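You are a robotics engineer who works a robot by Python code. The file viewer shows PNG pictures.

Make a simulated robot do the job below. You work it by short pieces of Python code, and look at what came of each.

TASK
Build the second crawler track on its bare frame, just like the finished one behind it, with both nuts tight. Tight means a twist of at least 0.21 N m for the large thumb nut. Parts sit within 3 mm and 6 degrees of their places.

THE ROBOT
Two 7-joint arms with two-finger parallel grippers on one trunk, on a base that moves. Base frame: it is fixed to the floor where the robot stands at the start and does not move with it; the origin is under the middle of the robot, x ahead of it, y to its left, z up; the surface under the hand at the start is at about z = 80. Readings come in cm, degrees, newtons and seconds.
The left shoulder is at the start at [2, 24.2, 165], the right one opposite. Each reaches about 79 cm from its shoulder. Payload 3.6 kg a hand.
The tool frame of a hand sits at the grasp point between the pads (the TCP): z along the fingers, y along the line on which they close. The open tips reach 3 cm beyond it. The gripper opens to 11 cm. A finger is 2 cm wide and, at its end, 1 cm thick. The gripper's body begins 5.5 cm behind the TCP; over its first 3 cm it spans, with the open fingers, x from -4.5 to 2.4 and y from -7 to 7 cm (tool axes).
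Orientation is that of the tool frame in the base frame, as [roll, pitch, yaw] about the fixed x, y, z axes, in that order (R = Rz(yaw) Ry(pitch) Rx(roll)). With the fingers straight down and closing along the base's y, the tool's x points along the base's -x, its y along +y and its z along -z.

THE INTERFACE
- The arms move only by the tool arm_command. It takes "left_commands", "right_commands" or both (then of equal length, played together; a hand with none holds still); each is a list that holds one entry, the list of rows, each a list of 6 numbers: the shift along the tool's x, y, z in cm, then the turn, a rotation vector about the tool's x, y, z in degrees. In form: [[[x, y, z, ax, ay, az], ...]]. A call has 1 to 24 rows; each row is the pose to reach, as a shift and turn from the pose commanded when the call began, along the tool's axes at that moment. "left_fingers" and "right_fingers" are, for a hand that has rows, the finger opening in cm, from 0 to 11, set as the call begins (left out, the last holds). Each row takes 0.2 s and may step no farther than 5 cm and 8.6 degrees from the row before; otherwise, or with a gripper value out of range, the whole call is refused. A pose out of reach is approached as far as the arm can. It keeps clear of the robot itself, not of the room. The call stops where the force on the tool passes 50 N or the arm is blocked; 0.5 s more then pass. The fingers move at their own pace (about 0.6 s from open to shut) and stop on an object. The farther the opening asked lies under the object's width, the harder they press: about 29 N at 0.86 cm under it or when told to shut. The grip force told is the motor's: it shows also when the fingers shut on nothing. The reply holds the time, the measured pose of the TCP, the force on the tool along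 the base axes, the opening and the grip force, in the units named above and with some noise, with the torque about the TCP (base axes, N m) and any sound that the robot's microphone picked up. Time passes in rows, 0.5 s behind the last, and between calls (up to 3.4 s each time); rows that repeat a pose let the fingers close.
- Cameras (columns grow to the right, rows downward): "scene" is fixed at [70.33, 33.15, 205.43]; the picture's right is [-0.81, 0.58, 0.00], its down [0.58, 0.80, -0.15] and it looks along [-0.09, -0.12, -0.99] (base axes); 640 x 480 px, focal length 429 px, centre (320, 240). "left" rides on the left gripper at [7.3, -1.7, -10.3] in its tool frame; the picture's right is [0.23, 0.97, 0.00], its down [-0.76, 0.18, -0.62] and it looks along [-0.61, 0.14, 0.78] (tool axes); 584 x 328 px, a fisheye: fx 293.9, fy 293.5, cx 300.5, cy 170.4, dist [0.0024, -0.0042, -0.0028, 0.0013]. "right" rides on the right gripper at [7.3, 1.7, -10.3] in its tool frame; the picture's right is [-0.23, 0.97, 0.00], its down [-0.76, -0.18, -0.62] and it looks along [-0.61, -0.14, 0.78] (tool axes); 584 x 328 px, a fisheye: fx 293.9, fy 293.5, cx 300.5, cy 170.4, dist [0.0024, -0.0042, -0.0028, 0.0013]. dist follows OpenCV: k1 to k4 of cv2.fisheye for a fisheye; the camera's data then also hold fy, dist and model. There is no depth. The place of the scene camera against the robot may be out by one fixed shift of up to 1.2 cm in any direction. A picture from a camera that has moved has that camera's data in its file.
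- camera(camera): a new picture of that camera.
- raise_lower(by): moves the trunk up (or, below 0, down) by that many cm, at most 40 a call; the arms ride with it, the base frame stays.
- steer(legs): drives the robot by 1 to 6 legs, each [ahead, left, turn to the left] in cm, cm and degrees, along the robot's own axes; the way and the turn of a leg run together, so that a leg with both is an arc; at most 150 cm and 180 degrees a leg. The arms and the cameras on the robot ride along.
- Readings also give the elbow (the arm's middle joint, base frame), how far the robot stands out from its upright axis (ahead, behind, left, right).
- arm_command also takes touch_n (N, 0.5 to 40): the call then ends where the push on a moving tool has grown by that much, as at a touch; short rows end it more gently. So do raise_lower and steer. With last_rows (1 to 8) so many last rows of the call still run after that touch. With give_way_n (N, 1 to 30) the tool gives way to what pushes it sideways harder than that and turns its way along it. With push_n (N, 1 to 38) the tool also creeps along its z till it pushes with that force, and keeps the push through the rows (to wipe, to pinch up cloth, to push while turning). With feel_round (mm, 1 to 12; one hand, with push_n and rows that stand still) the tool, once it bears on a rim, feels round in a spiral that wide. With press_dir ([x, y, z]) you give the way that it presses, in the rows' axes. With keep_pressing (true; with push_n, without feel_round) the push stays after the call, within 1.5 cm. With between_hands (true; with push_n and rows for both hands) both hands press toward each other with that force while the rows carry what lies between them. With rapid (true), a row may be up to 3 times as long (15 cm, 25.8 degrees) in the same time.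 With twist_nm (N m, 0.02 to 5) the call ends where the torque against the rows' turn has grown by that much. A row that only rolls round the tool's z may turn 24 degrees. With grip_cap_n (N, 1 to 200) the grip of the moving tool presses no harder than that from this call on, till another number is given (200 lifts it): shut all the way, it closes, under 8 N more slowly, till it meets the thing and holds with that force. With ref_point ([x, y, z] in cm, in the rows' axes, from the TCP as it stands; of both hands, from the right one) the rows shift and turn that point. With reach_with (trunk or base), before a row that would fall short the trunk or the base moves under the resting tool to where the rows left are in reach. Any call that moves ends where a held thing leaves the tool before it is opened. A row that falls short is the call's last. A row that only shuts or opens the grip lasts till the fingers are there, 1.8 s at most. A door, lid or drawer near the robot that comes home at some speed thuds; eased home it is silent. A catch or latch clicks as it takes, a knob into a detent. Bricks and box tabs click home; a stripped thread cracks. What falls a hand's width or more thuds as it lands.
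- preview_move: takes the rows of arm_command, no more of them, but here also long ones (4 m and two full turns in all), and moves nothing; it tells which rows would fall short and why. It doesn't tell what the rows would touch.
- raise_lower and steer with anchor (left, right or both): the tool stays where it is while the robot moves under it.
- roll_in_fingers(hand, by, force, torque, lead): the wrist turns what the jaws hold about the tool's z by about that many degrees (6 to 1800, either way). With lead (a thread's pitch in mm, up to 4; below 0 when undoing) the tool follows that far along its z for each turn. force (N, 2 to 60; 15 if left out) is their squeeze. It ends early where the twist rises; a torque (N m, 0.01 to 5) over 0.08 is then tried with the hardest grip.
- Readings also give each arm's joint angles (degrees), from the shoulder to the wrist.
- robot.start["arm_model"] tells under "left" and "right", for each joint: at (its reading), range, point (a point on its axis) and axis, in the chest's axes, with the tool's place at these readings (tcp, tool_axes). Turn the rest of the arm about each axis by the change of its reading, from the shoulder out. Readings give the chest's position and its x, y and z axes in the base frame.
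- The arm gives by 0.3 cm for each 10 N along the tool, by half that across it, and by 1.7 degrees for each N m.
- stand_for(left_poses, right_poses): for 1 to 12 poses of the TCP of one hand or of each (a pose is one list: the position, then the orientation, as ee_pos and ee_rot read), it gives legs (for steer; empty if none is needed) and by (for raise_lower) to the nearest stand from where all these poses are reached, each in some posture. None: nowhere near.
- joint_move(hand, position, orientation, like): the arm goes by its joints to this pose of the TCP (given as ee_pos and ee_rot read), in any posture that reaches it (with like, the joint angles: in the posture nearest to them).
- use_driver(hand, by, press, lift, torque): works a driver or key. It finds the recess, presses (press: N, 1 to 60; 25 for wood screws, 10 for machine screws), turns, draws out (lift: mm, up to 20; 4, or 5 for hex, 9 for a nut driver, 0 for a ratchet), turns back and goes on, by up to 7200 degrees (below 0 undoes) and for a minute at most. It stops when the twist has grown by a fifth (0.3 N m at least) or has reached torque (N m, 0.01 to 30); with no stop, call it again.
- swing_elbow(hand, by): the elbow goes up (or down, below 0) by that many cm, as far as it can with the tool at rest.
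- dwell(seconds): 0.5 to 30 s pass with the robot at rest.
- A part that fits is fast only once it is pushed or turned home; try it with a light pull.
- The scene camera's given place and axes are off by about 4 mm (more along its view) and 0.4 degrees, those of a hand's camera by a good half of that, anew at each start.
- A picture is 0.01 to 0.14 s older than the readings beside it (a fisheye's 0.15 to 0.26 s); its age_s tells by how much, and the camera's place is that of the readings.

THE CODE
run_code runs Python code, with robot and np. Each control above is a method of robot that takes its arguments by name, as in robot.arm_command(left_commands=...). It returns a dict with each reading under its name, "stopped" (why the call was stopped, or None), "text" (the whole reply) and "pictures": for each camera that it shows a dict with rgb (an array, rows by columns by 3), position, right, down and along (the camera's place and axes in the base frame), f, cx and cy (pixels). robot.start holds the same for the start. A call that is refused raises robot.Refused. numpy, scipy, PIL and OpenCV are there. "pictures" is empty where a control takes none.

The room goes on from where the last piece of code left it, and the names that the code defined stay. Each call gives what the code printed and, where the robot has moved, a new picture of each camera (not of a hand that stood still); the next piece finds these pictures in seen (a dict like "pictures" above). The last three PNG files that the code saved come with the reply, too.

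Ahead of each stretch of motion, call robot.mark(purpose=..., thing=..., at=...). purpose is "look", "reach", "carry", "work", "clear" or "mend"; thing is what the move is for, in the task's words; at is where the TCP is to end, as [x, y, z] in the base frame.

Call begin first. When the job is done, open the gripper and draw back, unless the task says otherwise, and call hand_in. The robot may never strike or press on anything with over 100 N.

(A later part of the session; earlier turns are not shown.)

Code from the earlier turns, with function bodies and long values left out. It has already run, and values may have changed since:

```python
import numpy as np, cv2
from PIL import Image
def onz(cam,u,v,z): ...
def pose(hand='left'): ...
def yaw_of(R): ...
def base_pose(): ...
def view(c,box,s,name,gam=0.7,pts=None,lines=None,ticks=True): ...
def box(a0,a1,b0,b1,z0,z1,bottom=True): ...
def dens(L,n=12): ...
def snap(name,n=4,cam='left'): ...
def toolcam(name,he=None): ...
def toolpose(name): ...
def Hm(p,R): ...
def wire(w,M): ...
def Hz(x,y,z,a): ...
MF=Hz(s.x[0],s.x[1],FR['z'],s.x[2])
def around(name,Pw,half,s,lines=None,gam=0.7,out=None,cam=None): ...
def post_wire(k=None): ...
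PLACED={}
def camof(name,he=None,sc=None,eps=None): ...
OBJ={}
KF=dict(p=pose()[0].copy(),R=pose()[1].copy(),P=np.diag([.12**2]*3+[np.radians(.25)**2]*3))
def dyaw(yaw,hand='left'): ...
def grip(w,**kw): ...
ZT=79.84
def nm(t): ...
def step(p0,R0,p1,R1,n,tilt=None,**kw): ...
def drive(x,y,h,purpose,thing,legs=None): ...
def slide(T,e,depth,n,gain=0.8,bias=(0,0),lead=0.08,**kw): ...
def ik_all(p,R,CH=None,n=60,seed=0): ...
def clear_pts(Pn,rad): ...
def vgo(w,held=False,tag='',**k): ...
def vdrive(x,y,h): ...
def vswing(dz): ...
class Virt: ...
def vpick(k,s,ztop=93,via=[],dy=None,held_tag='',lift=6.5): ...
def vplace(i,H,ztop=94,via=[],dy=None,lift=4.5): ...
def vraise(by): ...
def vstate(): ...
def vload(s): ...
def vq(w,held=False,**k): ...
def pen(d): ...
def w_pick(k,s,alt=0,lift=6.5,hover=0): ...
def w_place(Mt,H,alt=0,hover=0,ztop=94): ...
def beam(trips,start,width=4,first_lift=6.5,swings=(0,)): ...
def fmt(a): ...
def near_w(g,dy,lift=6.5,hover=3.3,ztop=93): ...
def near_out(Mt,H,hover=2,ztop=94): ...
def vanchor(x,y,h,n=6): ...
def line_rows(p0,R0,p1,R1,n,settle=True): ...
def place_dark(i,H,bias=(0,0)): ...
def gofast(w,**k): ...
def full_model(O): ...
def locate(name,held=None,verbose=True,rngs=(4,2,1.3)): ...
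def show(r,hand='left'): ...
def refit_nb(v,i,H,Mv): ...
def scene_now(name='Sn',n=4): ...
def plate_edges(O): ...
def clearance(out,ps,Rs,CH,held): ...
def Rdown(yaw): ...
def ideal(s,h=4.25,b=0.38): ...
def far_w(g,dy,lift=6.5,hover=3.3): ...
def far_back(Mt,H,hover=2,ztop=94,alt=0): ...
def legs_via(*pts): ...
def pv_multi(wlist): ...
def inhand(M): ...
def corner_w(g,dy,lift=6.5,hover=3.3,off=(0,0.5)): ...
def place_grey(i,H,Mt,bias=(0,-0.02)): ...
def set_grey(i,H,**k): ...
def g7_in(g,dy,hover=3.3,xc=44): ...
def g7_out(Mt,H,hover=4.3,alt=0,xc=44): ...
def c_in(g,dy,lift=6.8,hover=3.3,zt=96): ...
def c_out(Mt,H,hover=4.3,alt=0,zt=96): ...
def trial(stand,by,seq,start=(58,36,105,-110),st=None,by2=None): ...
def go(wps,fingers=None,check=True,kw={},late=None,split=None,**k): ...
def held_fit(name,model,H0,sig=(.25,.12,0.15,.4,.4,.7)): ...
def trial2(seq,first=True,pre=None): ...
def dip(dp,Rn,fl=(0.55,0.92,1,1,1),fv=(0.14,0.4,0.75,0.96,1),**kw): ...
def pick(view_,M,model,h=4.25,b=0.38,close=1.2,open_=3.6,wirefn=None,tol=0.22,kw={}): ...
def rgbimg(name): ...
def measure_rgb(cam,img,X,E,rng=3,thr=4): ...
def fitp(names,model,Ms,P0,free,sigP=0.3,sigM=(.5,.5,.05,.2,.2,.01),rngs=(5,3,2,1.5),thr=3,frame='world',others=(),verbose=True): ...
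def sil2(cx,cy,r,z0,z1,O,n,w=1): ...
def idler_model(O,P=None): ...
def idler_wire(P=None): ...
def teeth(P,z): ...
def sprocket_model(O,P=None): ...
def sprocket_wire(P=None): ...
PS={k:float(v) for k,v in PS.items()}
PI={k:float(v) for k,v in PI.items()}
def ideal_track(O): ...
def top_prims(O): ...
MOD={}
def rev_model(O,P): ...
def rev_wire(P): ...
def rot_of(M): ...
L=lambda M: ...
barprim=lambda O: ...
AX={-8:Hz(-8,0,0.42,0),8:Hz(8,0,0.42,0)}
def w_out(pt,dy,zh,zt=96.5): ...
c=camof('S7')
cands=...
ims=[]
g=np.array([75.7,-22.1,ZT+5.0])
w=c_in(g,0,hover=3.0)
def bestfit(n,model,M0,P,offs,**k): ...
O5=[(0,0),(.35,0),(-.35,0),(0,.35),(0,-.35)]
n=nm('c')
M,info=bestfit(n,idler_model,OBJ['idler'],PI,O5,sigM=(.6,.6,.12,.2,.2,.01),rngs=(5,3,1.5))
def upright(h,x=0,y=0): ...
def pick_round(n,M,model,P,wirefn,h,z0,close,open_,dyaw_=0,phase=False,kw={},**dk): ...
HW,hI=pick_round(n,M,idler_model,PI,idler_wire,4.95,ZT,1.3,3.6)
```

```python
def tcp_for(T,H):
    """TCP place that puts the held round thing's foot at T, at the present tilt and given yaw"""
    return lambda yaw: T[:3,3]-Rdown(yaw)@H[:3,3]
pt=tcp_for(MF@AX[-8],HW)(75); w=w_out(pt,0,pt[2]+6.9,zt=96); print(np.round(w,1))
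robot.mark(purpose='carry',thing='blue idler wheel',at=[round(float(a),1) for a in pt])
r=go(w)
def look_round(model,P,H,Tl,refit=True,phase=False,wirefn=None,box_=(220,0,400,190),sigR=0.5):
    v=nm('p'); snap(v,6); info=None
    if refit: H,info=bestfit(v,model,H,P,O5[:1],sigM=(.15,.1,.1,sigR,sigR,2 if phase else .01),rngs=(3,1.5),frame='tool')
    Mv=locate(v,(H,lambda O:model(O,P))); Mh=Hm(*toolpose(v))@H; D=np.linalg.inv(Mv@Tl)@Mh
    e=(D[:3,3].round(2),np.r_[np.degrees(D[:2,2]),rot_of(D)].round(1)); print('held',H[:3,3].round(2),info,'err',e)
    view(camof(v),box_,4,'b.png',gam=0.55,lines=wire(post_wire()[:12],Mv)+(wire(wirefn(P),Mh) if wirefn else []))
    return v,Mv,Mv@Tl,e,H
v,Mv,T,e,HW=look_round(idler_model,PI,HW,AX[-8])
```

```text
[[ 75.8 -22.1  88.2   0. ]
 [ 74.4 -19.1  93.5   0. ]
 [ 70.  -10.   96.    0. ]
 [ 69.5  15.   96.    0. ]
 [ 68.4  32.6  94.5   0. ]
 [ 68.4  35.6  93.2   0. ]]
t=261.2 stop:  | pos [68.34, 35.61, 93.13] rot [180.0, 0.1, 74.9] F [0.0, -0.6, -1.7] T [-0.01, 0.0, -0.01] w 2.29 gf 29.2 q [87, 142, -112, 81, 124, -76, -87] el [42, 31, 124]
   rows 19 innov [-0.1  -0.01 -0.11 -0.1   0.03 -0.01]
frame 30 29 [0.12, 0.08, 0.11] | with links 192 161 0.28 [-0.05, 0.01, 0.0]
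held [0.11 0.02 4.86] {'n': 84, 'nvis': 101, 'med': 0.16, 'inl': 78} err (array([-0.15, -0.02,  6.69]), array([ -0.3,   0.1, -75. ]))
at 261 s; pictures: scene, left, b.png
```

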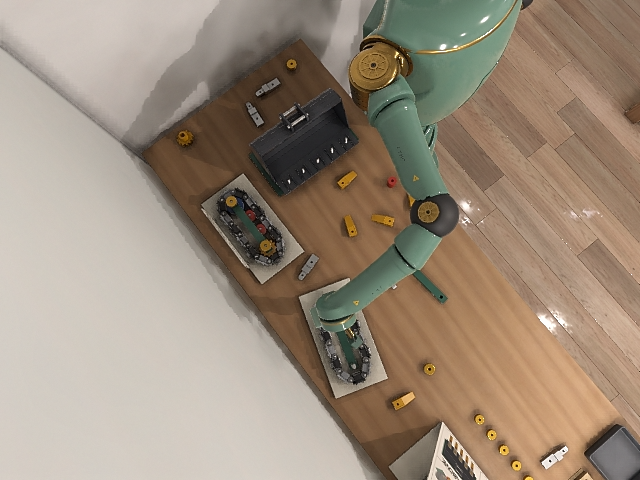

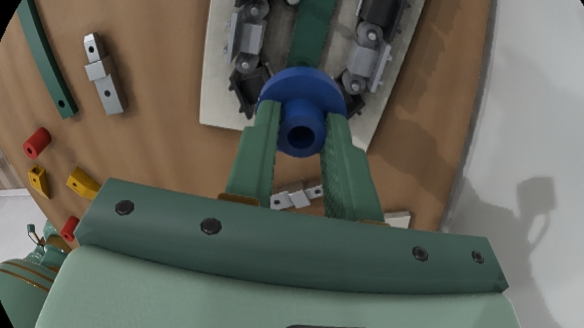

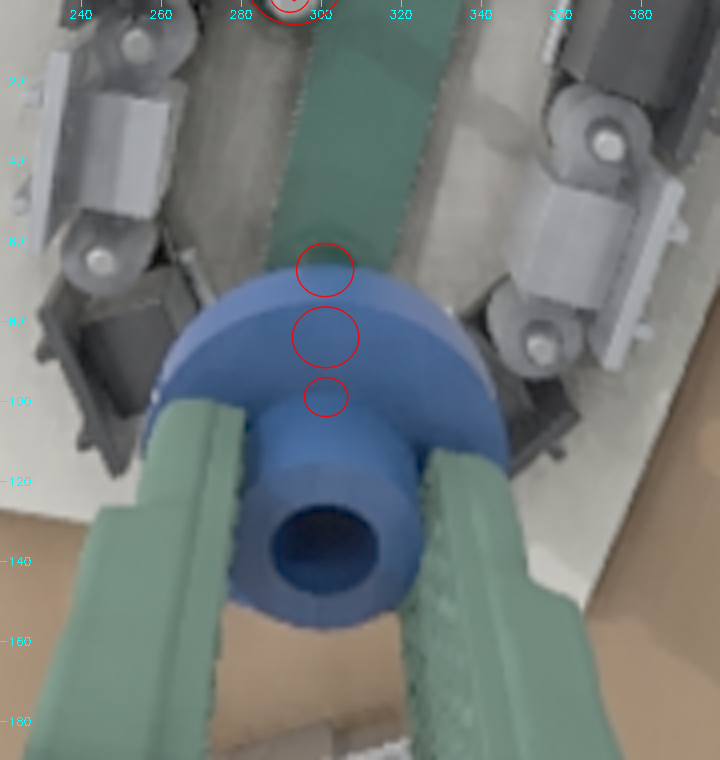

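```python
def lower(T,e,depth,n,gain=0.8,dyw=0,**k): return slide(T,(e[0],np.array([0,0,-2*dyw])),depth,n,gain=gain,**k)
r=lower(T,e,e[0][2]-4.05,6,gain=0.8,touch_n=6)
v,Mv,T,e,HW=look_round(idler_model,PI,HW,AX[-8])
```

```text
t=263.0 stop:  | pos [68.56, 35.74, 90.46] rot [180.0, 0.1, 74.9] F [0.3, 0.4, -0.6] T [-0.01, 0.01, 0.0] w 2.29 gf 28.3 q [91, 140, -116, 79, 122, -73, -88] el [43, 31, 122]
frame 32 32 [0.04, -0.02, -0.09] | with links 211 164 0.32 [-0.05, -0.0, -0.02]
held [0.11 0.02 4.87] {'n': 85, 'nvis': 101, 'med': 0.16, 'inl': 78} err (array([ 0.13, -0.06,  4.24]), array([ -0.2,   0.1, -75. ]))
at 263 s; pictures: scene, left, b.png
```

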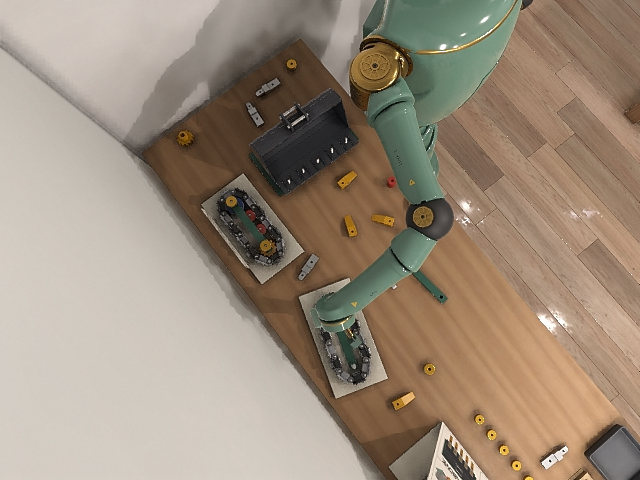

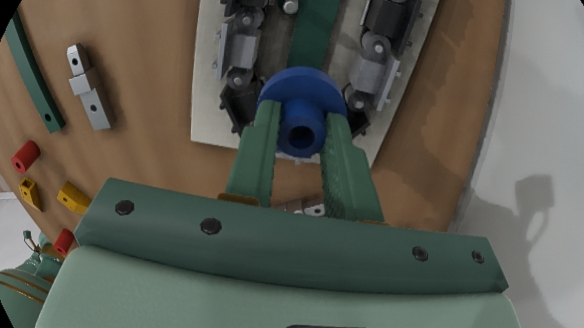

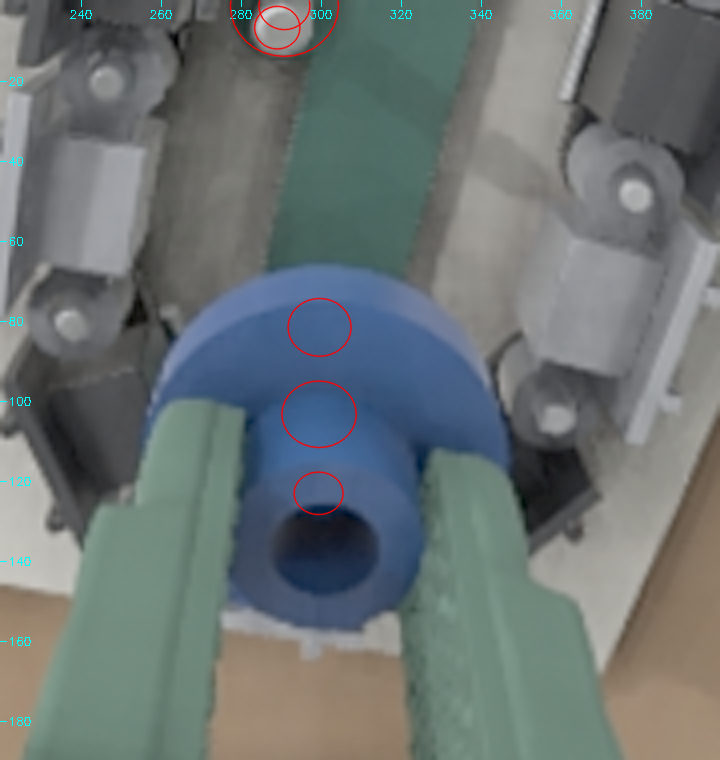

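```python
r=lower(T,e,e[0][2]+0.12,10,gain=0.6,touch_n=7)
v,Mv,T,e,HW=look_round(idler_model,PI,HW,AX[-8])
```

```text
t=266.2 stop: stopped in row 12 (left hand): the force on the tool changed | pos [68.4, 35.59, 86.44] rot [179.8, 0.0, 74.9] F [0.0, 0.5, 2.3] T [-0.02, 0.01, 0.02] w 2.29 gf 28.9 q [97, 139, -122, 75, 119, -69, -90] el [44, 31, 120]
frame 32 32 [0.02, -0.05, 0.01] | with links 205 156 0.33 [-0.06, 0.01, -0.01]
held [0.11 0.02 4.87] {'n': 69, 'nvis': 100, 'med': 0.18, 'inl': 64} err (array([0.03, 0.06, 0.13]), array([ -0.2,  -0. , -75. ]))
at 266 s; pictures: scene, left, b.png
```

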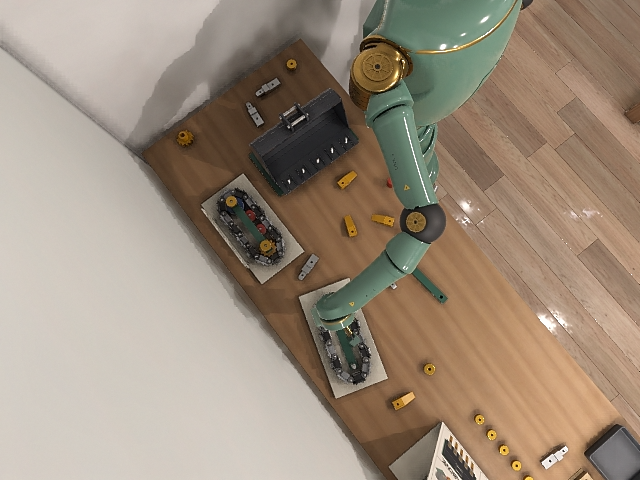

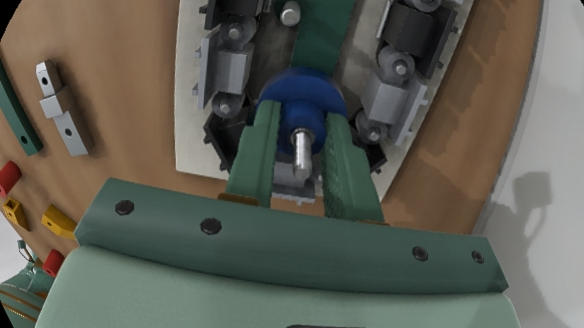

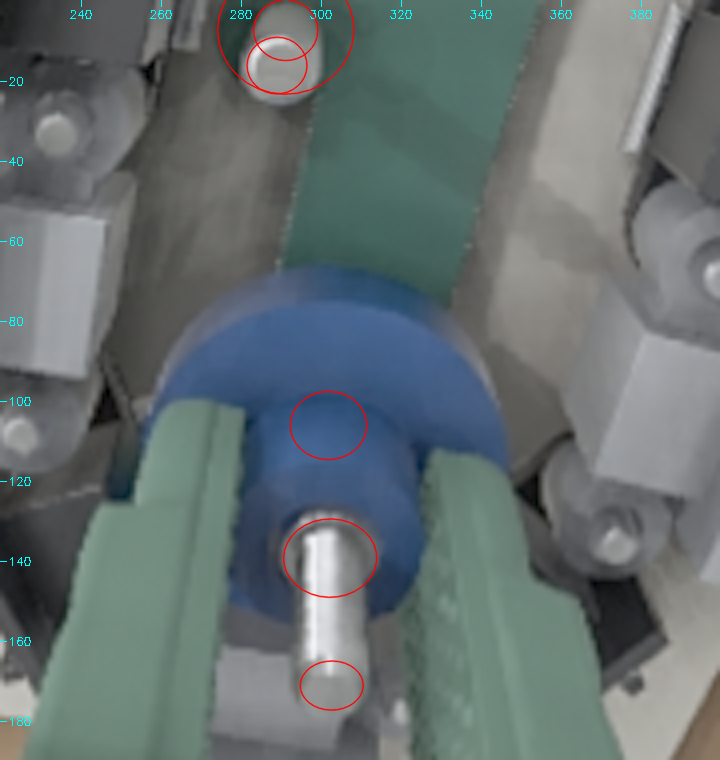

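```python
def release_round(key,model,P,H,Tl,w,thing,phase=False,wirefn=None):
    p=KF['p'].copy(); robot.mark(purpose='clear',thing=thing,at=[round(float(a),1) for a in (p[0],p[1],p[2]+5)])
    grip(w); n=nm('r'); snap(n,6); Mh=Hm(*toolpose(n))@H; Mv=locate(n,(H,lambda O:model(O,P)),verbose=False)
    M,info=bestfit(n,model,Mh,P,O5[:1],sigM=(.15,.15,.15,.7,.7,2 if phase else .01),rngs=(3,1.5),others=[(Mv@Mo,mo) for Mo,mo in PLACED.values()]); D=np.linalg.inv(Mv@Tl)@M
    print('sits',D[:3,3].round(2),np.r_[np.degrees(D[:2,2]),rot_of(D)].round(1),info)
    PLACED[key]=(np.linalg.inv(Mv)@M,lambda O:model(O,P)); view(camof(n),(220,20,400,200),4,'b.png',gam=0.55,lines=wire(wirefn(P),M)); return n,Mv
n,Mv=release_round('idler',idler_model,PI,HW,AX[-8],3.1,'blue idler wheel',wirefn=idler_wire)
```

```text
t=266.8 stop:  | pos [68.45, 35.61, 86.42] rot [179.9, 0.0, 74.9] F [1.3, 0.8, 1.2] T [0.03, -0.02, 0.01] w 3.06 gf 0.0 q [97, 138, -122, 75, 119, -69, -90] el [44, 31, 120]
sits [-0.    0.07  0.16] [  0.   -0.2 -75. ] {'n': 84, 'nvis': 110, 'med': 0.2, 'inl': 78}
at 267 s; pictures: scene, left, b.png
```

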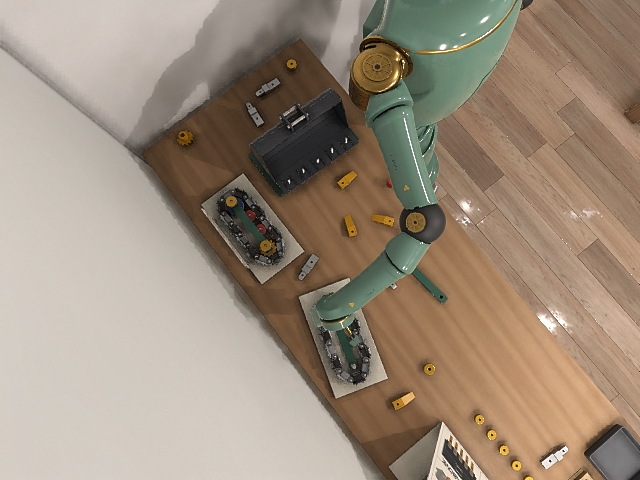

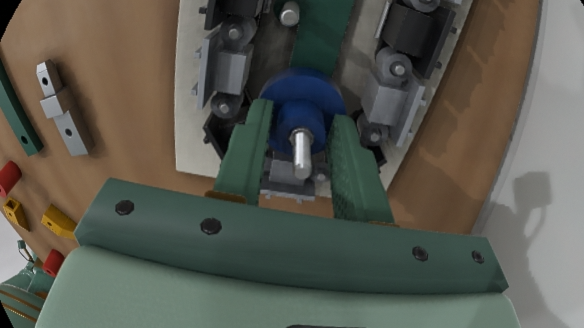

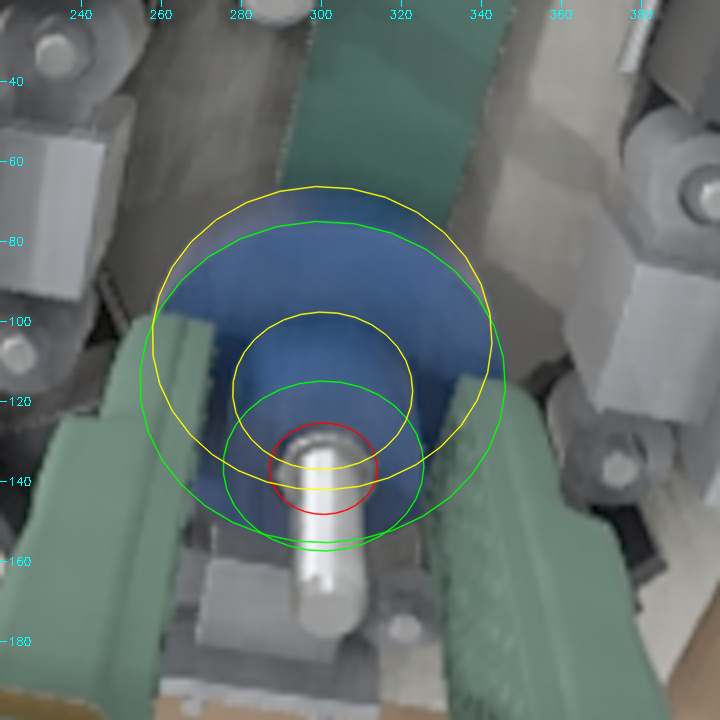

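```python
tp=lambda O:([('box',-9.3,9.3,-1.2,1.2,4.05,5.25),('cyl',-8,0,1.5,5.2,6.65)],[])
for n_ in ('m2','m1'):
    Mf=MOD[n_]
    for z in (0.3,0.45,0.6,0.75):
        MM,P,inf=fitp([n_],idler_model,Mf@Hz(-8,0,z,0),PI,[],sigM=(.03,.03,.3,.1,.1,.01),others=L(Mf)+[(Mf,tp)],rngs=(2,1.3),verbose=False); print(n_,z,(np.linalg.inv(Mf)@MM[0])[:3,3].round(2),inf)
```

```text
m2 0.3 [-8.    0.    0.45] [{'n': 39, 'nvis': 49, 'med': 0.23, 'inl': 37}]
m2 0.45 [-8.    0.    0.47] [{'n': 39, 'nvis': 49, 'med': 0.22, 'inl': 37}]
m2 0.6 [-8.    0.01  0.48] [{'n': 39, 'nvis': 49, 'med': 0.21, 'inl': 37}]
m2 0.75 [-8.    0.01  0.49] [{'n': 39, 'nvis': 49, 'med': 0.21, 'inl': 37}]
m1 0.3 [-8.    0.    0.43] [{'n': 27, 'nvis': 49, 'med': 0.09, 'inl': 21}]
m1 0.45 [-8.    0.    0.48] [{'n': 30, 'nvis': 50, 'med': 0.13, 'inl': 23}]
m1 0.6 [-7.99  0.    0.51] [{'n': 30, 'nvis': 50, 'med': 0.16, 'inl': 23}]
m1 0.75 [-7.99  0.01  0.54] [{'n': 31, 'nvis': 49, 'med': 0.21, 'inl': 24}]
at 267 s; pictures: none, as the robot has not moved
```

```python
for k in AX: AX[k]=Hz(k,0,0.5,0)
RP={s:Hz(2.6*s,1.8,0.45,0) for s in (-1,1)}
c=camof('S7'); PR=dict(r=1.26,h=3.3,b=0.46)
for k,(u,v) in {'roller1':(412.5,232.5),'roller2':(392,181.5)}.items():
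    P_=onz(c,u,v,ZT+2.6); M,info=bestfit('S7',rev_model,Hz(P_[0],P_[1],ZT,0),PR,O5,sigM=(.5,.5,.01,.1,.1,.01),rngs=(2,1.5,1.2)); OBJ[k]=M; print(k,M[:3,3].round(2),info)
a=onz(c,398.3,256,ZT+1.2); b=onz(c,442,297,ZT+1.2); print(a,b,np.linalg.norm(a-b)); m=(a+b)/2; OBJ['bar']=Hz(m[0],m[1],ZT,np.degrees(np.arctan2(*(b-a)[1::-1]))); print(rot_of(OBJ['bar']))
view(c,(380,170,470,310),6,'a.png',gam=0.7,lines=wire(rev_wire(PR),OBJ['roller1'])+wire(rev_wire(PR),OBJ['roller2'])+wire([(dens(l),(0,255,255)) for l in box(-9.2,9.2,-1.2,1.2,0,1.2)],OBJ['bar']))
def W(*a): return [list(x) for x in a]
def seqE(stand,by,ysp=91.3,verbose=True):
    res=[]
    with Virt():
        g=np.array([74.9,-32.3,ZT+4.9]); res.append(('spr',vq(c_in(g,dyaw(90),hover=0)))); p=KF['p']
        res.append(('out',vq([[p[0],p[1],p[2]+3.5,0],[73.5,-29,93.5,0],[70,-14,97,-10],[68,-4,98,-25]],held=True)))
        if by: vraise(by)
        vdrive(*stand)
        pt=(MF@AX[8])[:3,3]+[0,0,4.9]; dy=dyaw(ysp); res.append(('axle',vq([[pt[0]-3,pt[1]+1,95.5,dy*.9],[pt[0],pt[1],93.3,dy],[*pt,dy]],held=True)))
        st=vstate()
    for k,a in res: print('  ',k,fmt(a),{k_:v for k_,v in a['clk'].items() if v<3})
    return st
stE={}
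for by in (0,7.3): stE[by]=seqE((8.2,25.6,-10),by)
```

```text
roller1 [36.46 31.15 79.84] {'n': 72, 'nvis': 75, 'med': 0.15, 'inl': 70}
roller2 [32.19 15.45 79.84] {'n': 73, 'nvis': 75, 'med': 0.15, 'inl': 73}
[43.74485081 34.42191135 81.04      ] [40.69429765 51.15339678 81.04      ] 17.00730664687935
100.33290379255695
  drive -> tool [43.3 72.2 98. ] 117 shoulder [ 18.3  48.4 121.2]
   spr n22 mg6(j2) err0.0 cl1.9 q[63, 46, -60, 56, 98, -97, 7] el[62, -7, 109] dq11 q6 107 {'arm:wallR': 1.9, 'hand:wallR': 2.0}
   out n11 mg23(j4) err0.0 cl2.0 q[53, 112, -67, 121, 116, -78, -20] el[58, 20, 128] dq11 q6 109 {'arm:wallR': 2.0, 'hand:wallR': 2.0}
   axle n13 mg24(j4) err0.0 cl4.0 q[65, 32, -52, 51, 91, -106, -35] el[45, 59, 108] dq12 q6 121 {}
  drive -> tool [ 43.3  72.2 105.3] 117 shoulder [ 17.2  48.5 128.6]
   spr n22 mg6(j2) err0.0 cl1.9 q[63, 46, -60, 56, 98, -97, 7] el[62, -7, 109] dq11 q6 107 {'arm:wallR': 1.9, 'hand:wallR': 2.0}
   out n11 mg23(j4) err0.0 cl2.0 q[53, 112, -67, 121, 116, -78, -20] el[58, 20, 128] dq11 q6 109 {'arm:wallR': 2.0, 'hand:wallR': 2.0}
   axle n13 mg2(j4) err0.0 cl4.0 q[66, 20, -58, 20, 86, -86, -57] el[46, 52, 116] dq16 q6 107 {}
at 267 s; pictures: a.png
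```

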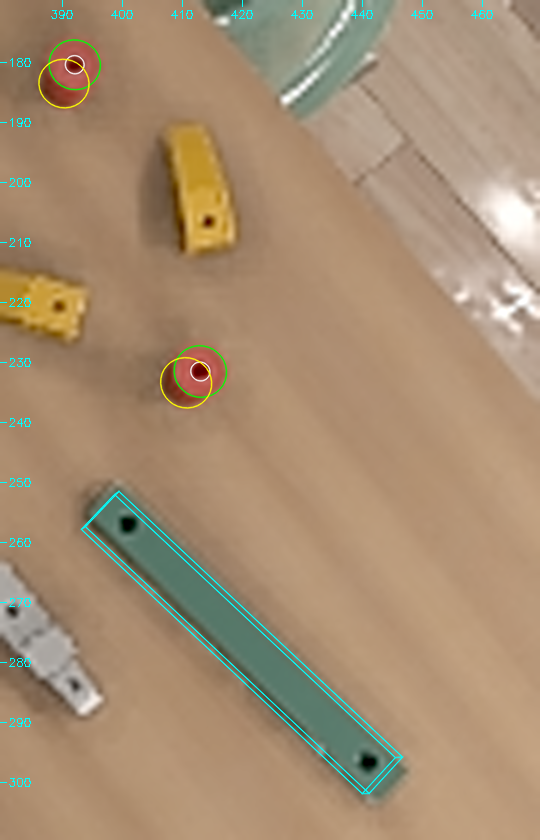

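```python
a=onz(c,401,257,ZT+1.2); b=onz(c,441,296.6,ZT+1.2); m=(a+b)/2; OBJ['bar']=Hz(m[0],m[1],ZT,np.degrees(np.arctan2(*(b-a)[1::-1]))); print(m,rot_of(OBJ['bar']),np.linalg.norm(a-b))
g=np.array([75.0,-32.25,ZT+4.95]); w=c_in(g,dyaw(90),hover=3.0); w[-3][2]=92.5
robot.mark(purpose='reach',thing='yellow sprocket',at=[round(float(a),1) for a in g])
r=go(w)
n=nm('c'); snap(n,6); M,info=bestfit(n,sprocket_model,OBJ['sprocket'],PS,O5,sigM=(.6,.6,.12,.2,.2,4),rngs=(5,3,1.5)); print(M[:3,3],rot_of(M),info); nS=n
view(camof(n),(220,20,400,200),4,'c.png',gam=0.55,lines=wire(sprocket_wire(),M))
```

```text
[42.07010801 43.0045778  81.04      ] 98.73506532643778 15.969560342644769
t=271.5 stop:  | pos [75.13, -32.33, 88.14] rot [-179.8, 0.2, 90.1] F [0.2, -0.1, 0.8] T [-0.01, -0.01, 0.01] w 3.07 gf 0.0 q [68, 49, -64, 60, 103, -100, 11] el [63, -6, 111]
   rows 22 innov [ 0.13 -0.08  0.35 -0.2   0.2   0.1 ]
[ 74.87411915 -32.30743518  79.94613701] 103.64202497279733 {'n': 111, 'nvis': 118, 'med': 0.2, 'inl': 94}
at 271 s; pictures: scene, left, c.png
```

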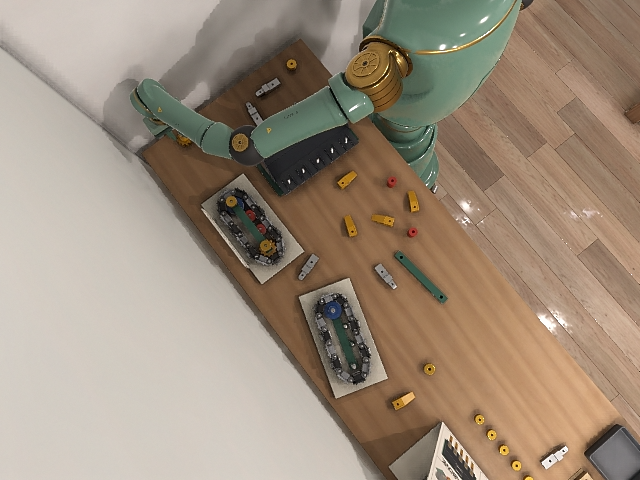

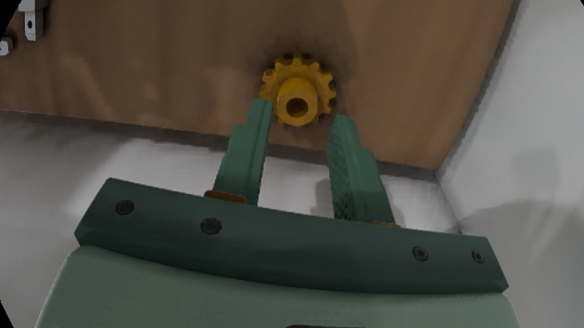

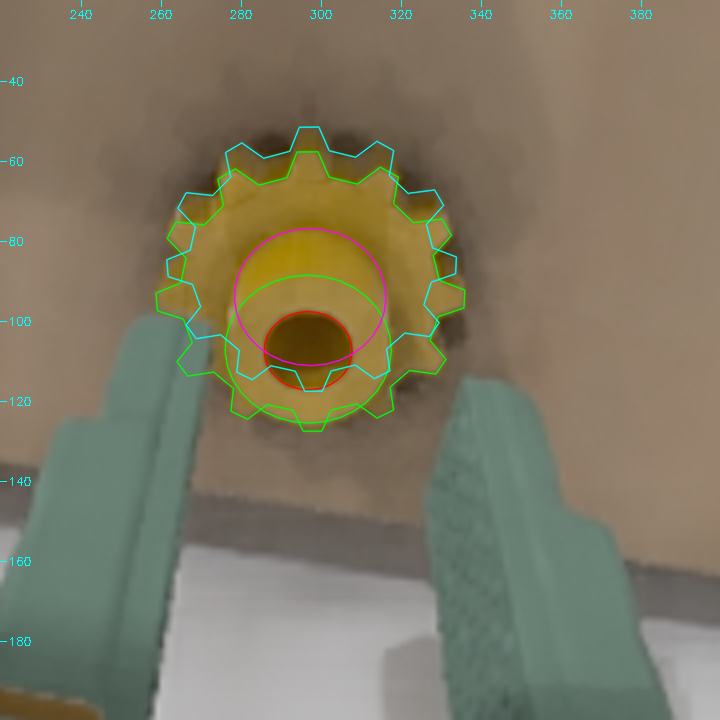

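```python
HW,hS=pick_round(n,M,sprocket_model,PS,sprocket_wire,4.95,ZT,1.3,3.7,phase=True)
p=KF['p']; w=[[p[0],p[1],p[2]+3.5,0],[74,-30.5,93.5,-2],[72,-26,99,-10]]
legs=legs_via((8.0,4,-47),(7.4,15,-28.5),(7.9,25.6,-10)); print(legs)
with Virt():
    a=vq(w,held=True); print(fmt(a),a['clk'])
    for s in ((8.0,4,-47),(7.7,9.5,-38),(7.4,15,-28.5),(7.9,25.6,-10)): vdrive(*s)
    pt=(MF@AX[8])[:3,3]+[0,0,4.9]; s0=vstate()
    for y in (121.3,91.3):
        vload(s0); dy=dyaw(y); a=vq([[pt[0]-2,pt[1]+2,95,dy*.9],[pt[0],pt[1],93.3,dy],[*pt,dy]],held=True); print(fmt(a),a['clk'])
```

```text
t=272.7 stop:  | pos [74.84, -32.26, 84.88] rot [179.9, -0.3, 90.1] F [0.1, -0.8, 0.4] T [0.0, 0.04, -0.03] w 3.69 gf 0.0 q [65, 47, -64, 56, 100, -96, 8] el [62, -7, 110]
before closing [-0.11 -0.02  4.91] {'n': 95, 'nvis': 104, 'med': 0.2, 'inl': 85}
t=273.3 stop:  | pos [74.77, -32.26, 84.83] rot [179.9, -0.3, 90.1] F [0.3, 0.0, 0.8] T [-0.05, 0.0, -0.01] w 2.25 gf 27.8 q [65, 47, -64, 56, 100, -96, 8] el [62, -7, 110]
held [-0.16 -0.01  4.84] axis [0.3 0. ] {'n': 73, 'nvis': 85, 'med': 0.2, 'inl': 63}
[[-8.08, 3.68, 15.2], [-7.24, 8.37, 18.5], [-3.04, 10.22, 18.5]]
n6 mg41(j4) err0.0 cl2.0 q[73, 67, -63, 89, 119, -116, 20] el[65, 2, 116] dq9 q6 116 {'arm:wallR': 2.0, 'hand:wallR': 2.0}
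  drive -> tool [73.7 -0.2 99. ] 95 shoulder [ 30.   16.1 121.1]
  drive -> tool [73.3 15.6 99. ] 104 shoulder [ 27.5  24.9 121.1]
  drive -> tool [71.1 31.8 99. ] 114 shoulder [ 24.4  33.4 121.1]
  drive -> tool [62.9 61.8 99. ] 132 shoulder [ 18.2  48.5 121.1]
n8 mg33(j4) err0.0 cl4.0 q[70, 34, -63, 51, 97, -101, -5] el[45, 59, 110] dq9 q6 116 {}
n9 mg33(j4) err0.0 cl4.0 q[68, 34, -59, 51, 95, -103, -35] el[45, 59, 109] dq11 q6 117 {}
at 273 s; pictures: scene, left, a.png
```

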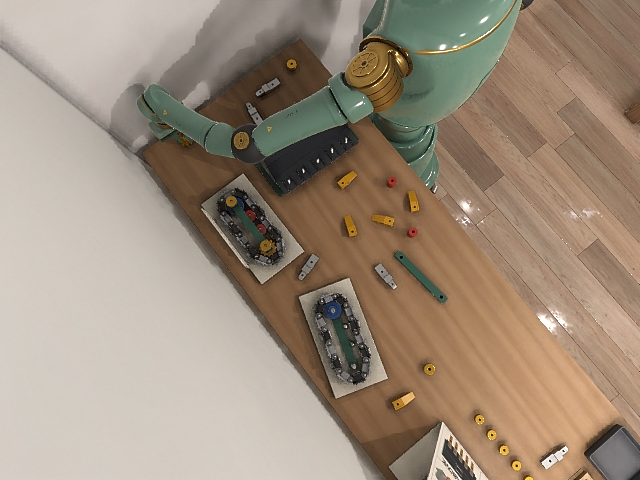

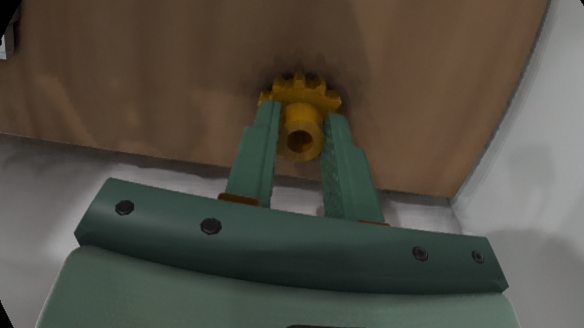

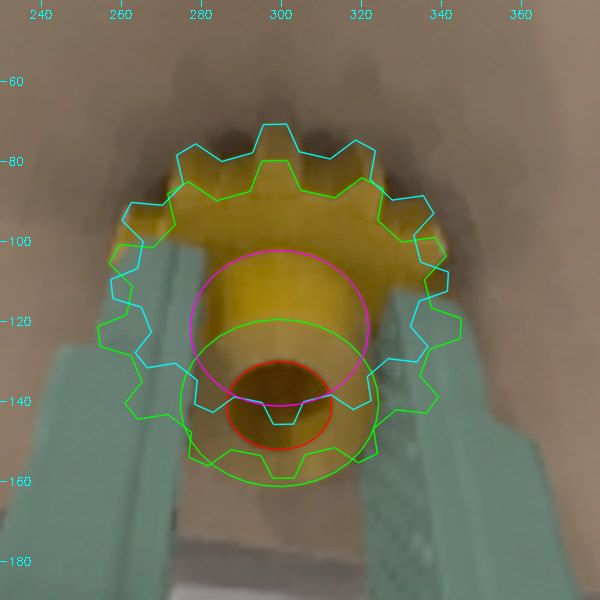

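```python
PS.update({k:PI[k] for k in ('r','b','h','hd')})
MM,PS,inf=fitp([hS],sprocket_model,HW,PS,['R','Rr','wt','wr'],sigP=0.05,sigM=(.2,.1,.2,.3,.3,2),rngs=(2,1.3),frame='tool'); HW=MM[0]; PS={k:float(v) for k,v in PS.items()}
robot.mark(purpose='carry',thing='yellow sprocket',at=[72,-26,99])
r=go(w)
r=drive(7.9,25.6,-10,'carry','yellow sprocket',legs=legs); print(base_pose())
```

```text
h123 [-0.2   0.    4.92] {'n': 72, 'nvis': 83, 'med': 0.22, 'inl': 62}
  {'R': np.float64(2.466), 'Rr': np.float64(2.022), 'wt': np.float64(0.159), 'wr': np.float64(0.318)}
t=275.2 stop:  | pos [71.91, -26.05, 98.59] rot [180.0, 0.0, 80.1] F [0.1, -0.8, -0.3] T [0.01, 0.02, 0.01] w 2.25 gf 27.4 q [72, 67, -62, 89, 119, -116, 20] el [65, 2, 116]
   rows 7 innov [-0.09 -0.05 -0.41 -0.   -0.    0.06]
t=278.6 stop:  | pos [63.72, 61.44, 98.77] rot [179.8, -0.1, 131.6] F [0.2, -0.6, -0.5] T [0.07, 0.02, 0.01] w 2.25 gf 27.3 q [72, 67, -62, 89, 119, -116, 20] el [37, 73, 116]
[  8.05  26.67 -10.7 ]
at 279 s; pictures: scene, right, left
```

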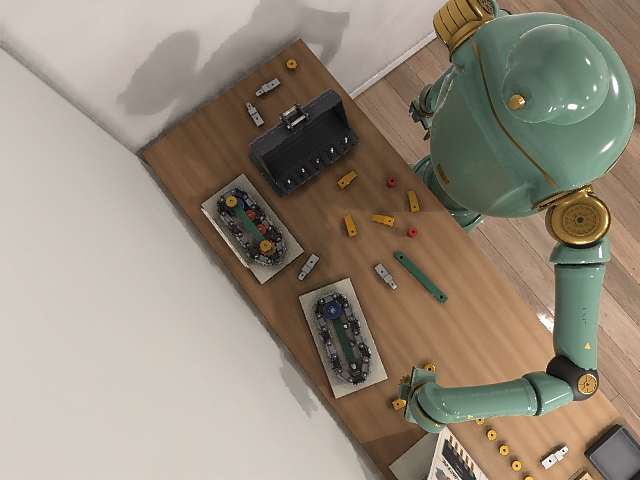

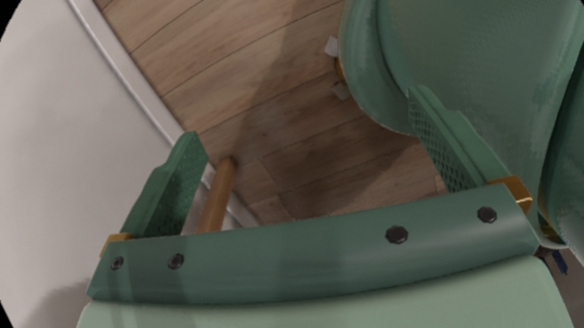

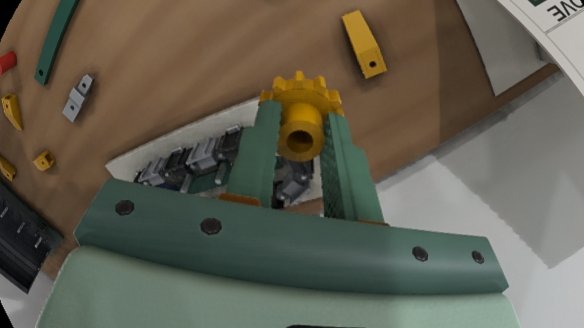

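```python
scene_now('S8',8)
ph=rot_of(Hm([0,0,0],Rdown(0))@HW); print('teeth lead the tool by',ph)
ys=[(75.03-ph)%30+30*k for k in range(3,7)]; print(ys)
for y in ys[:3]:
    with Virt():
        pt=tcp_for(MF@AX[8],HW)(y); dy=dyaw(y); a=vq([[pt[0]-2,pt[1]+2,95,dy*.9],[pt[0],pt[1],93.3,dy],[*pt,dy]],held=True); print(y,fmt(a),a['clk'])
```

```text
teeth lead the tool by 14.0180954105035
[91.01190458949651, 121.01190458949651, 151.0119045894965, 181.0119045894965]
91.01190458949651 n9 mg37(j4) err0.0 cl4.0 q[67, 36, -59, 55, 96, -103, -33] el[45, 60, 109] dq10 q6 116 {}
121.01190458949651 n8 mg37(j4) err0.0 cl4.0 q[68, 37, -62, 55, 98, -102, -3] el[45, 61, 110] dq8 q6 115 {}
151.0119045894965 n8 mg38(j4) err0.0 cl4.0 q[69, 38, -66, 56, 99, -100, 27] el[46, 61, 110] dq8 q6 115 {}
at 279 s; pictures: none, as the robot has not moved
```

```python
y=ys[2]; pt=tcp_for(MF@AX[8],HW)(y); dy=dyaw(y)
robot.mark(purpose='carry',thing='yellow sprocket',at=[round(float(a),1) for a in pt])
r=go([[pt[0]-2.5,pt[1]+2.8,95.3,dy*.9],[pt[0],pt[1],pt[2]+7.0,dy]])
v,Mv,T,e,HW=look_round(sprocket_model,PS,HW,AX[8],phase=True)
```

```text
t=280.2 stop:  | pos [72.47, 51.42, 93.63] rot [-179.9, 0.1, 151.1] F [-1.9, 0.7, -0.4] T [-0.01, 0.01, -0.02] w 2.25 gf 27.6 q [76, 42, -66, 63, 108, -110, 35] el [46, 63, 113]
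   rows 6 innov [ 0.03  0.16  0.17 -0.14 -0.04  0.09]
frame 63 61 [0.08, 0.14, -0.06] | with links 523 378 0.35 [0.0, 0.03, 0.01]
held [-0.23  0.01  4.95] {'n': 74, 'nvis': 82, 'med': 0.18, 'inl': 66} err (array([ 0.08, -0.19,  7.16]), array([ 0.2,  0.2, 90.7]))
at 280 s; pictures: scene, left, b.png
```

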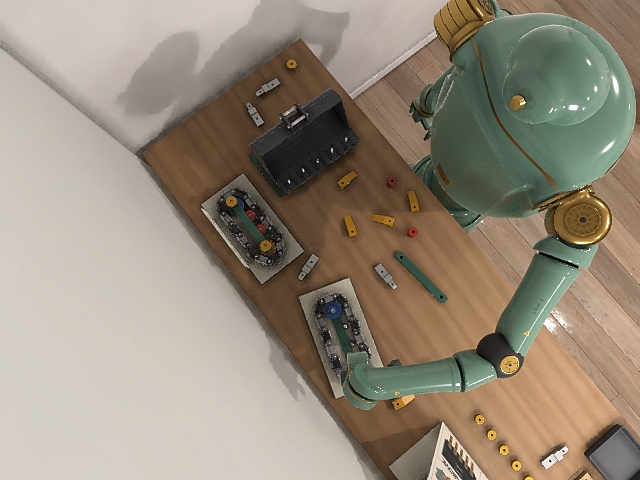

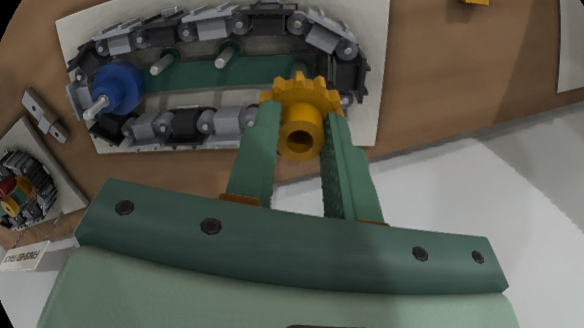

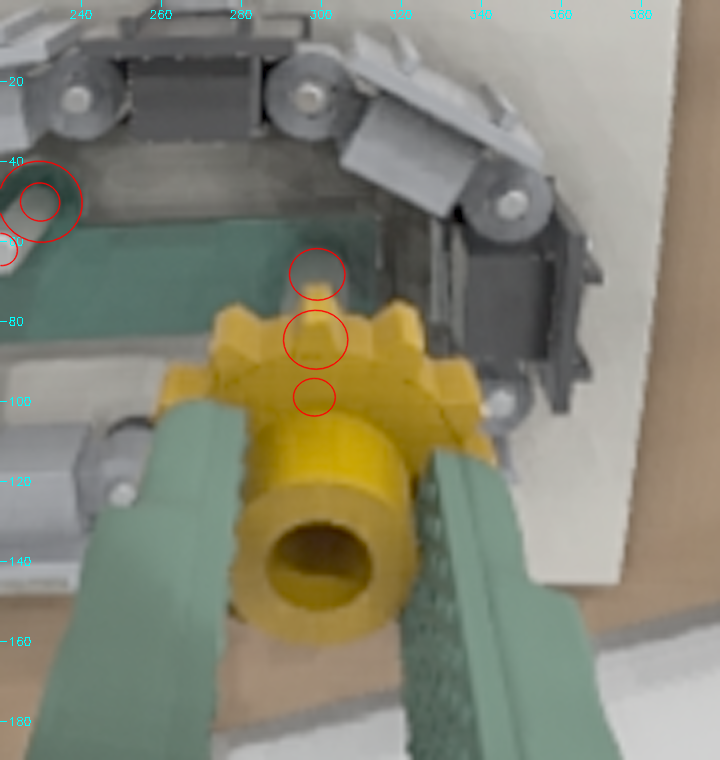

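```python
r=lower(T,e,e[0][2]-4.05,7,gain=0.7,touch_n=6)
v,Mv,T,e,HW=look_round(sprocket_model,PS,HW,AX[8],phase=True)
if not r['stopped'] and np.linalg.norm(e[0][:2])<0.2:
    r=lower(T,e,e[0][2]+0.18,10,gain=0.6,touch_n=7)
    v,Mv,T,e,HW=look_round(sprocket_model,PS,HW,AX[8],phase=True)
```

```text
t=282.5 stop:  | pos [72.47, 51.17, 90.25] rot [-179.9, 0.1, 151.1] F [-0.5, -0.2, -0.6] T [0.0, -0.02, 0.03] w 2.25 gf 27.9 q [73, 40, -66, 61, 104, -106, 32] el [46, 62, 112]
frame 48 46 [-0.06, -0.05, -0.06] | with links 485 353 0.39 [0.02, 0.0, -0.01]
held [-0.22  0.01  4.92] {'n': 71, 'nvis': 82, 'med': 0.21, 'inl': 64} err (array([-0.04, -0.06,  3.95]), array([ 0.2,  0.3, 90.4]))
t=284.1 stop: stopped in row 5 (left hand): the force on the tool changed  | pos [72.29, 51.41, 89.82] rot [-179.9, 0.1, 151.1] F [0.3, -1.5, 0.0] T [-0.06, 0.06, -0.03] w 2.25 gf 27.6 q [72, 40, -66, 60, 103, -105, 31] el [46, 62, 111]
frame 44 44 [-0.03, 0.24, -0.13] | with links 480 345 0.38 [0.02, -0.0, -0.01]
held [-0.21  0.01  4.93] {'n': 72, 'nvis': 82, 'med': 0.18, 'inl': 62} err (array([ 0.07, -0.15,  3.48]), array([ 0.3,  0.2, 90.7]))
at 284 s; pictures: scene, left, b.png
```

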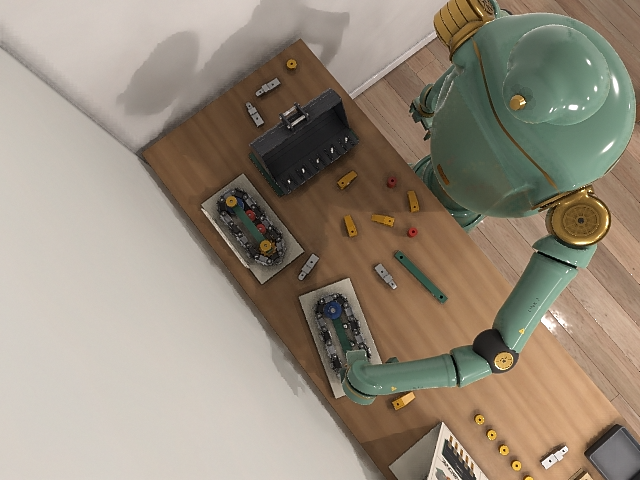

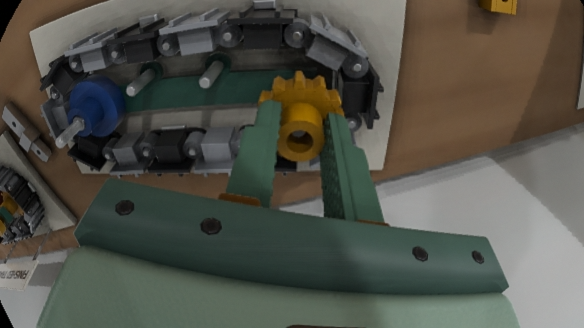

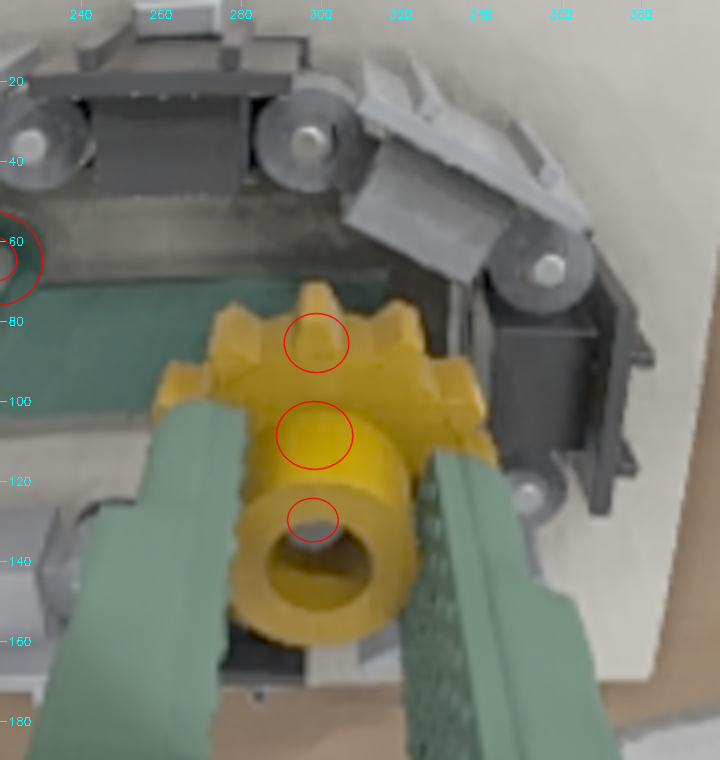

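```python
print(KF['p'],pose()[0])
r=lower(T,e,e[0][2]+0.18,9,gain=0.85,lead=-0.04,touch_n=8)
v,Mv,T,e,HW=look_round(sprocket_model,PS,HW,AX[8],phase=True)
```

```text
[72.34750392 51.31102039 89.81806966] [72.29 51.41 89.82]
t=286.5 stop:  | pos [72.33, 51.39, 86.54] rot [179.8, 0.3, 151.1] F [2.5, -0.1, 6.1] T [0.08, -0.02, 0.01] w 2.24 gf 27.0 q [69, 38, -66, 57, 99, -100, 28] el [45, 62, 110]
frame 48 38 [0.12, 0.05, -0.08] | with links 382 260 0.4 [0.0, -0.01, 0.0]
held [-0.2  0.   4.9] {'n': 53, 'nvis': 82, 'med': 0.19, 'inl': 41} err (array([0.  , 0.08, 0.15]), array([-0.1,  0.4, 90.8]))
at 287 s; pictures: scene, left, b.png
```

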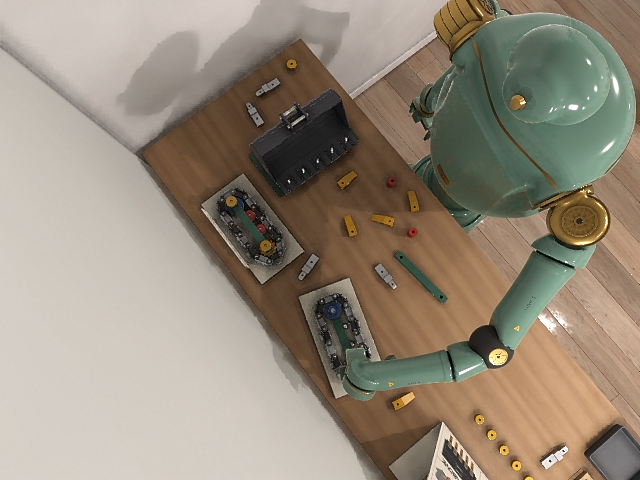

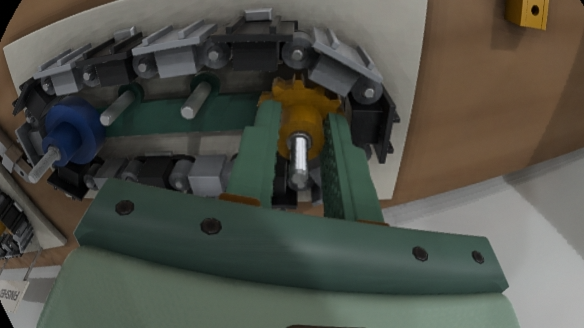

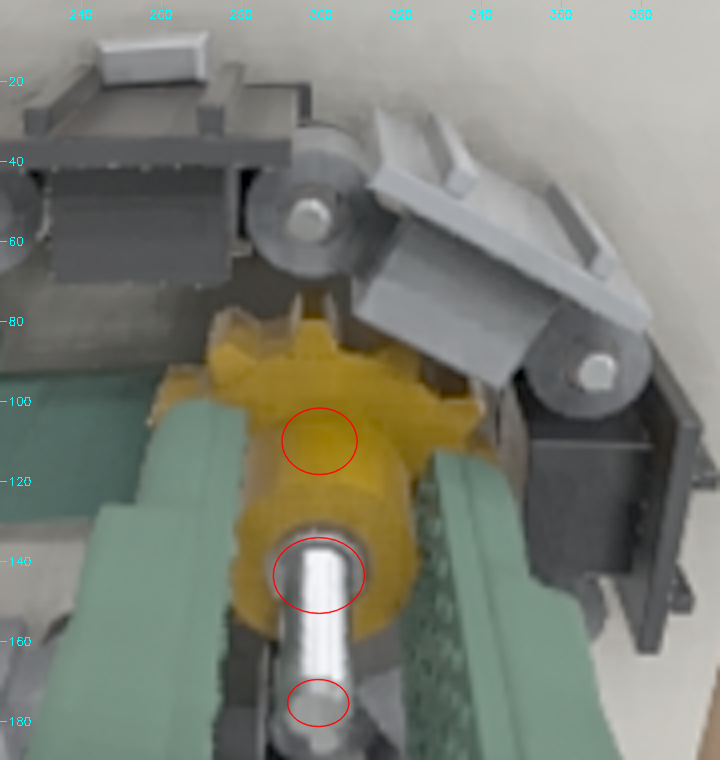

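```python
n,Mv=release_round('sprocket',sprocket_model,PS,HW,AX[8],3.1,'yellow sprocket',phase=True,wirefn=sprocket_wire)
view(camof('S8'),(300,160,470,320),5,'c.png',gam=0.7)
```

```text
t=287.9 stop:  | pos [72.25, 51.25, 86.48] rot [179.9, 0.2, 151.1] F [0.1, -1.0, 1.5] T [-0.04, -0.03, 0.04] w 3.12 gf 0.1 q [69, 38, -66, 57, 99, -100, 28] el [46, 61, 110]
sits [-0.06  0.05  0.24] [ 0.  -0.2 90.5] {'n': 41, 'nvis': 94, 'med': 0.38, 'inl': 27}
at 288 s; pictures: scene, left, b.png, c.png
```

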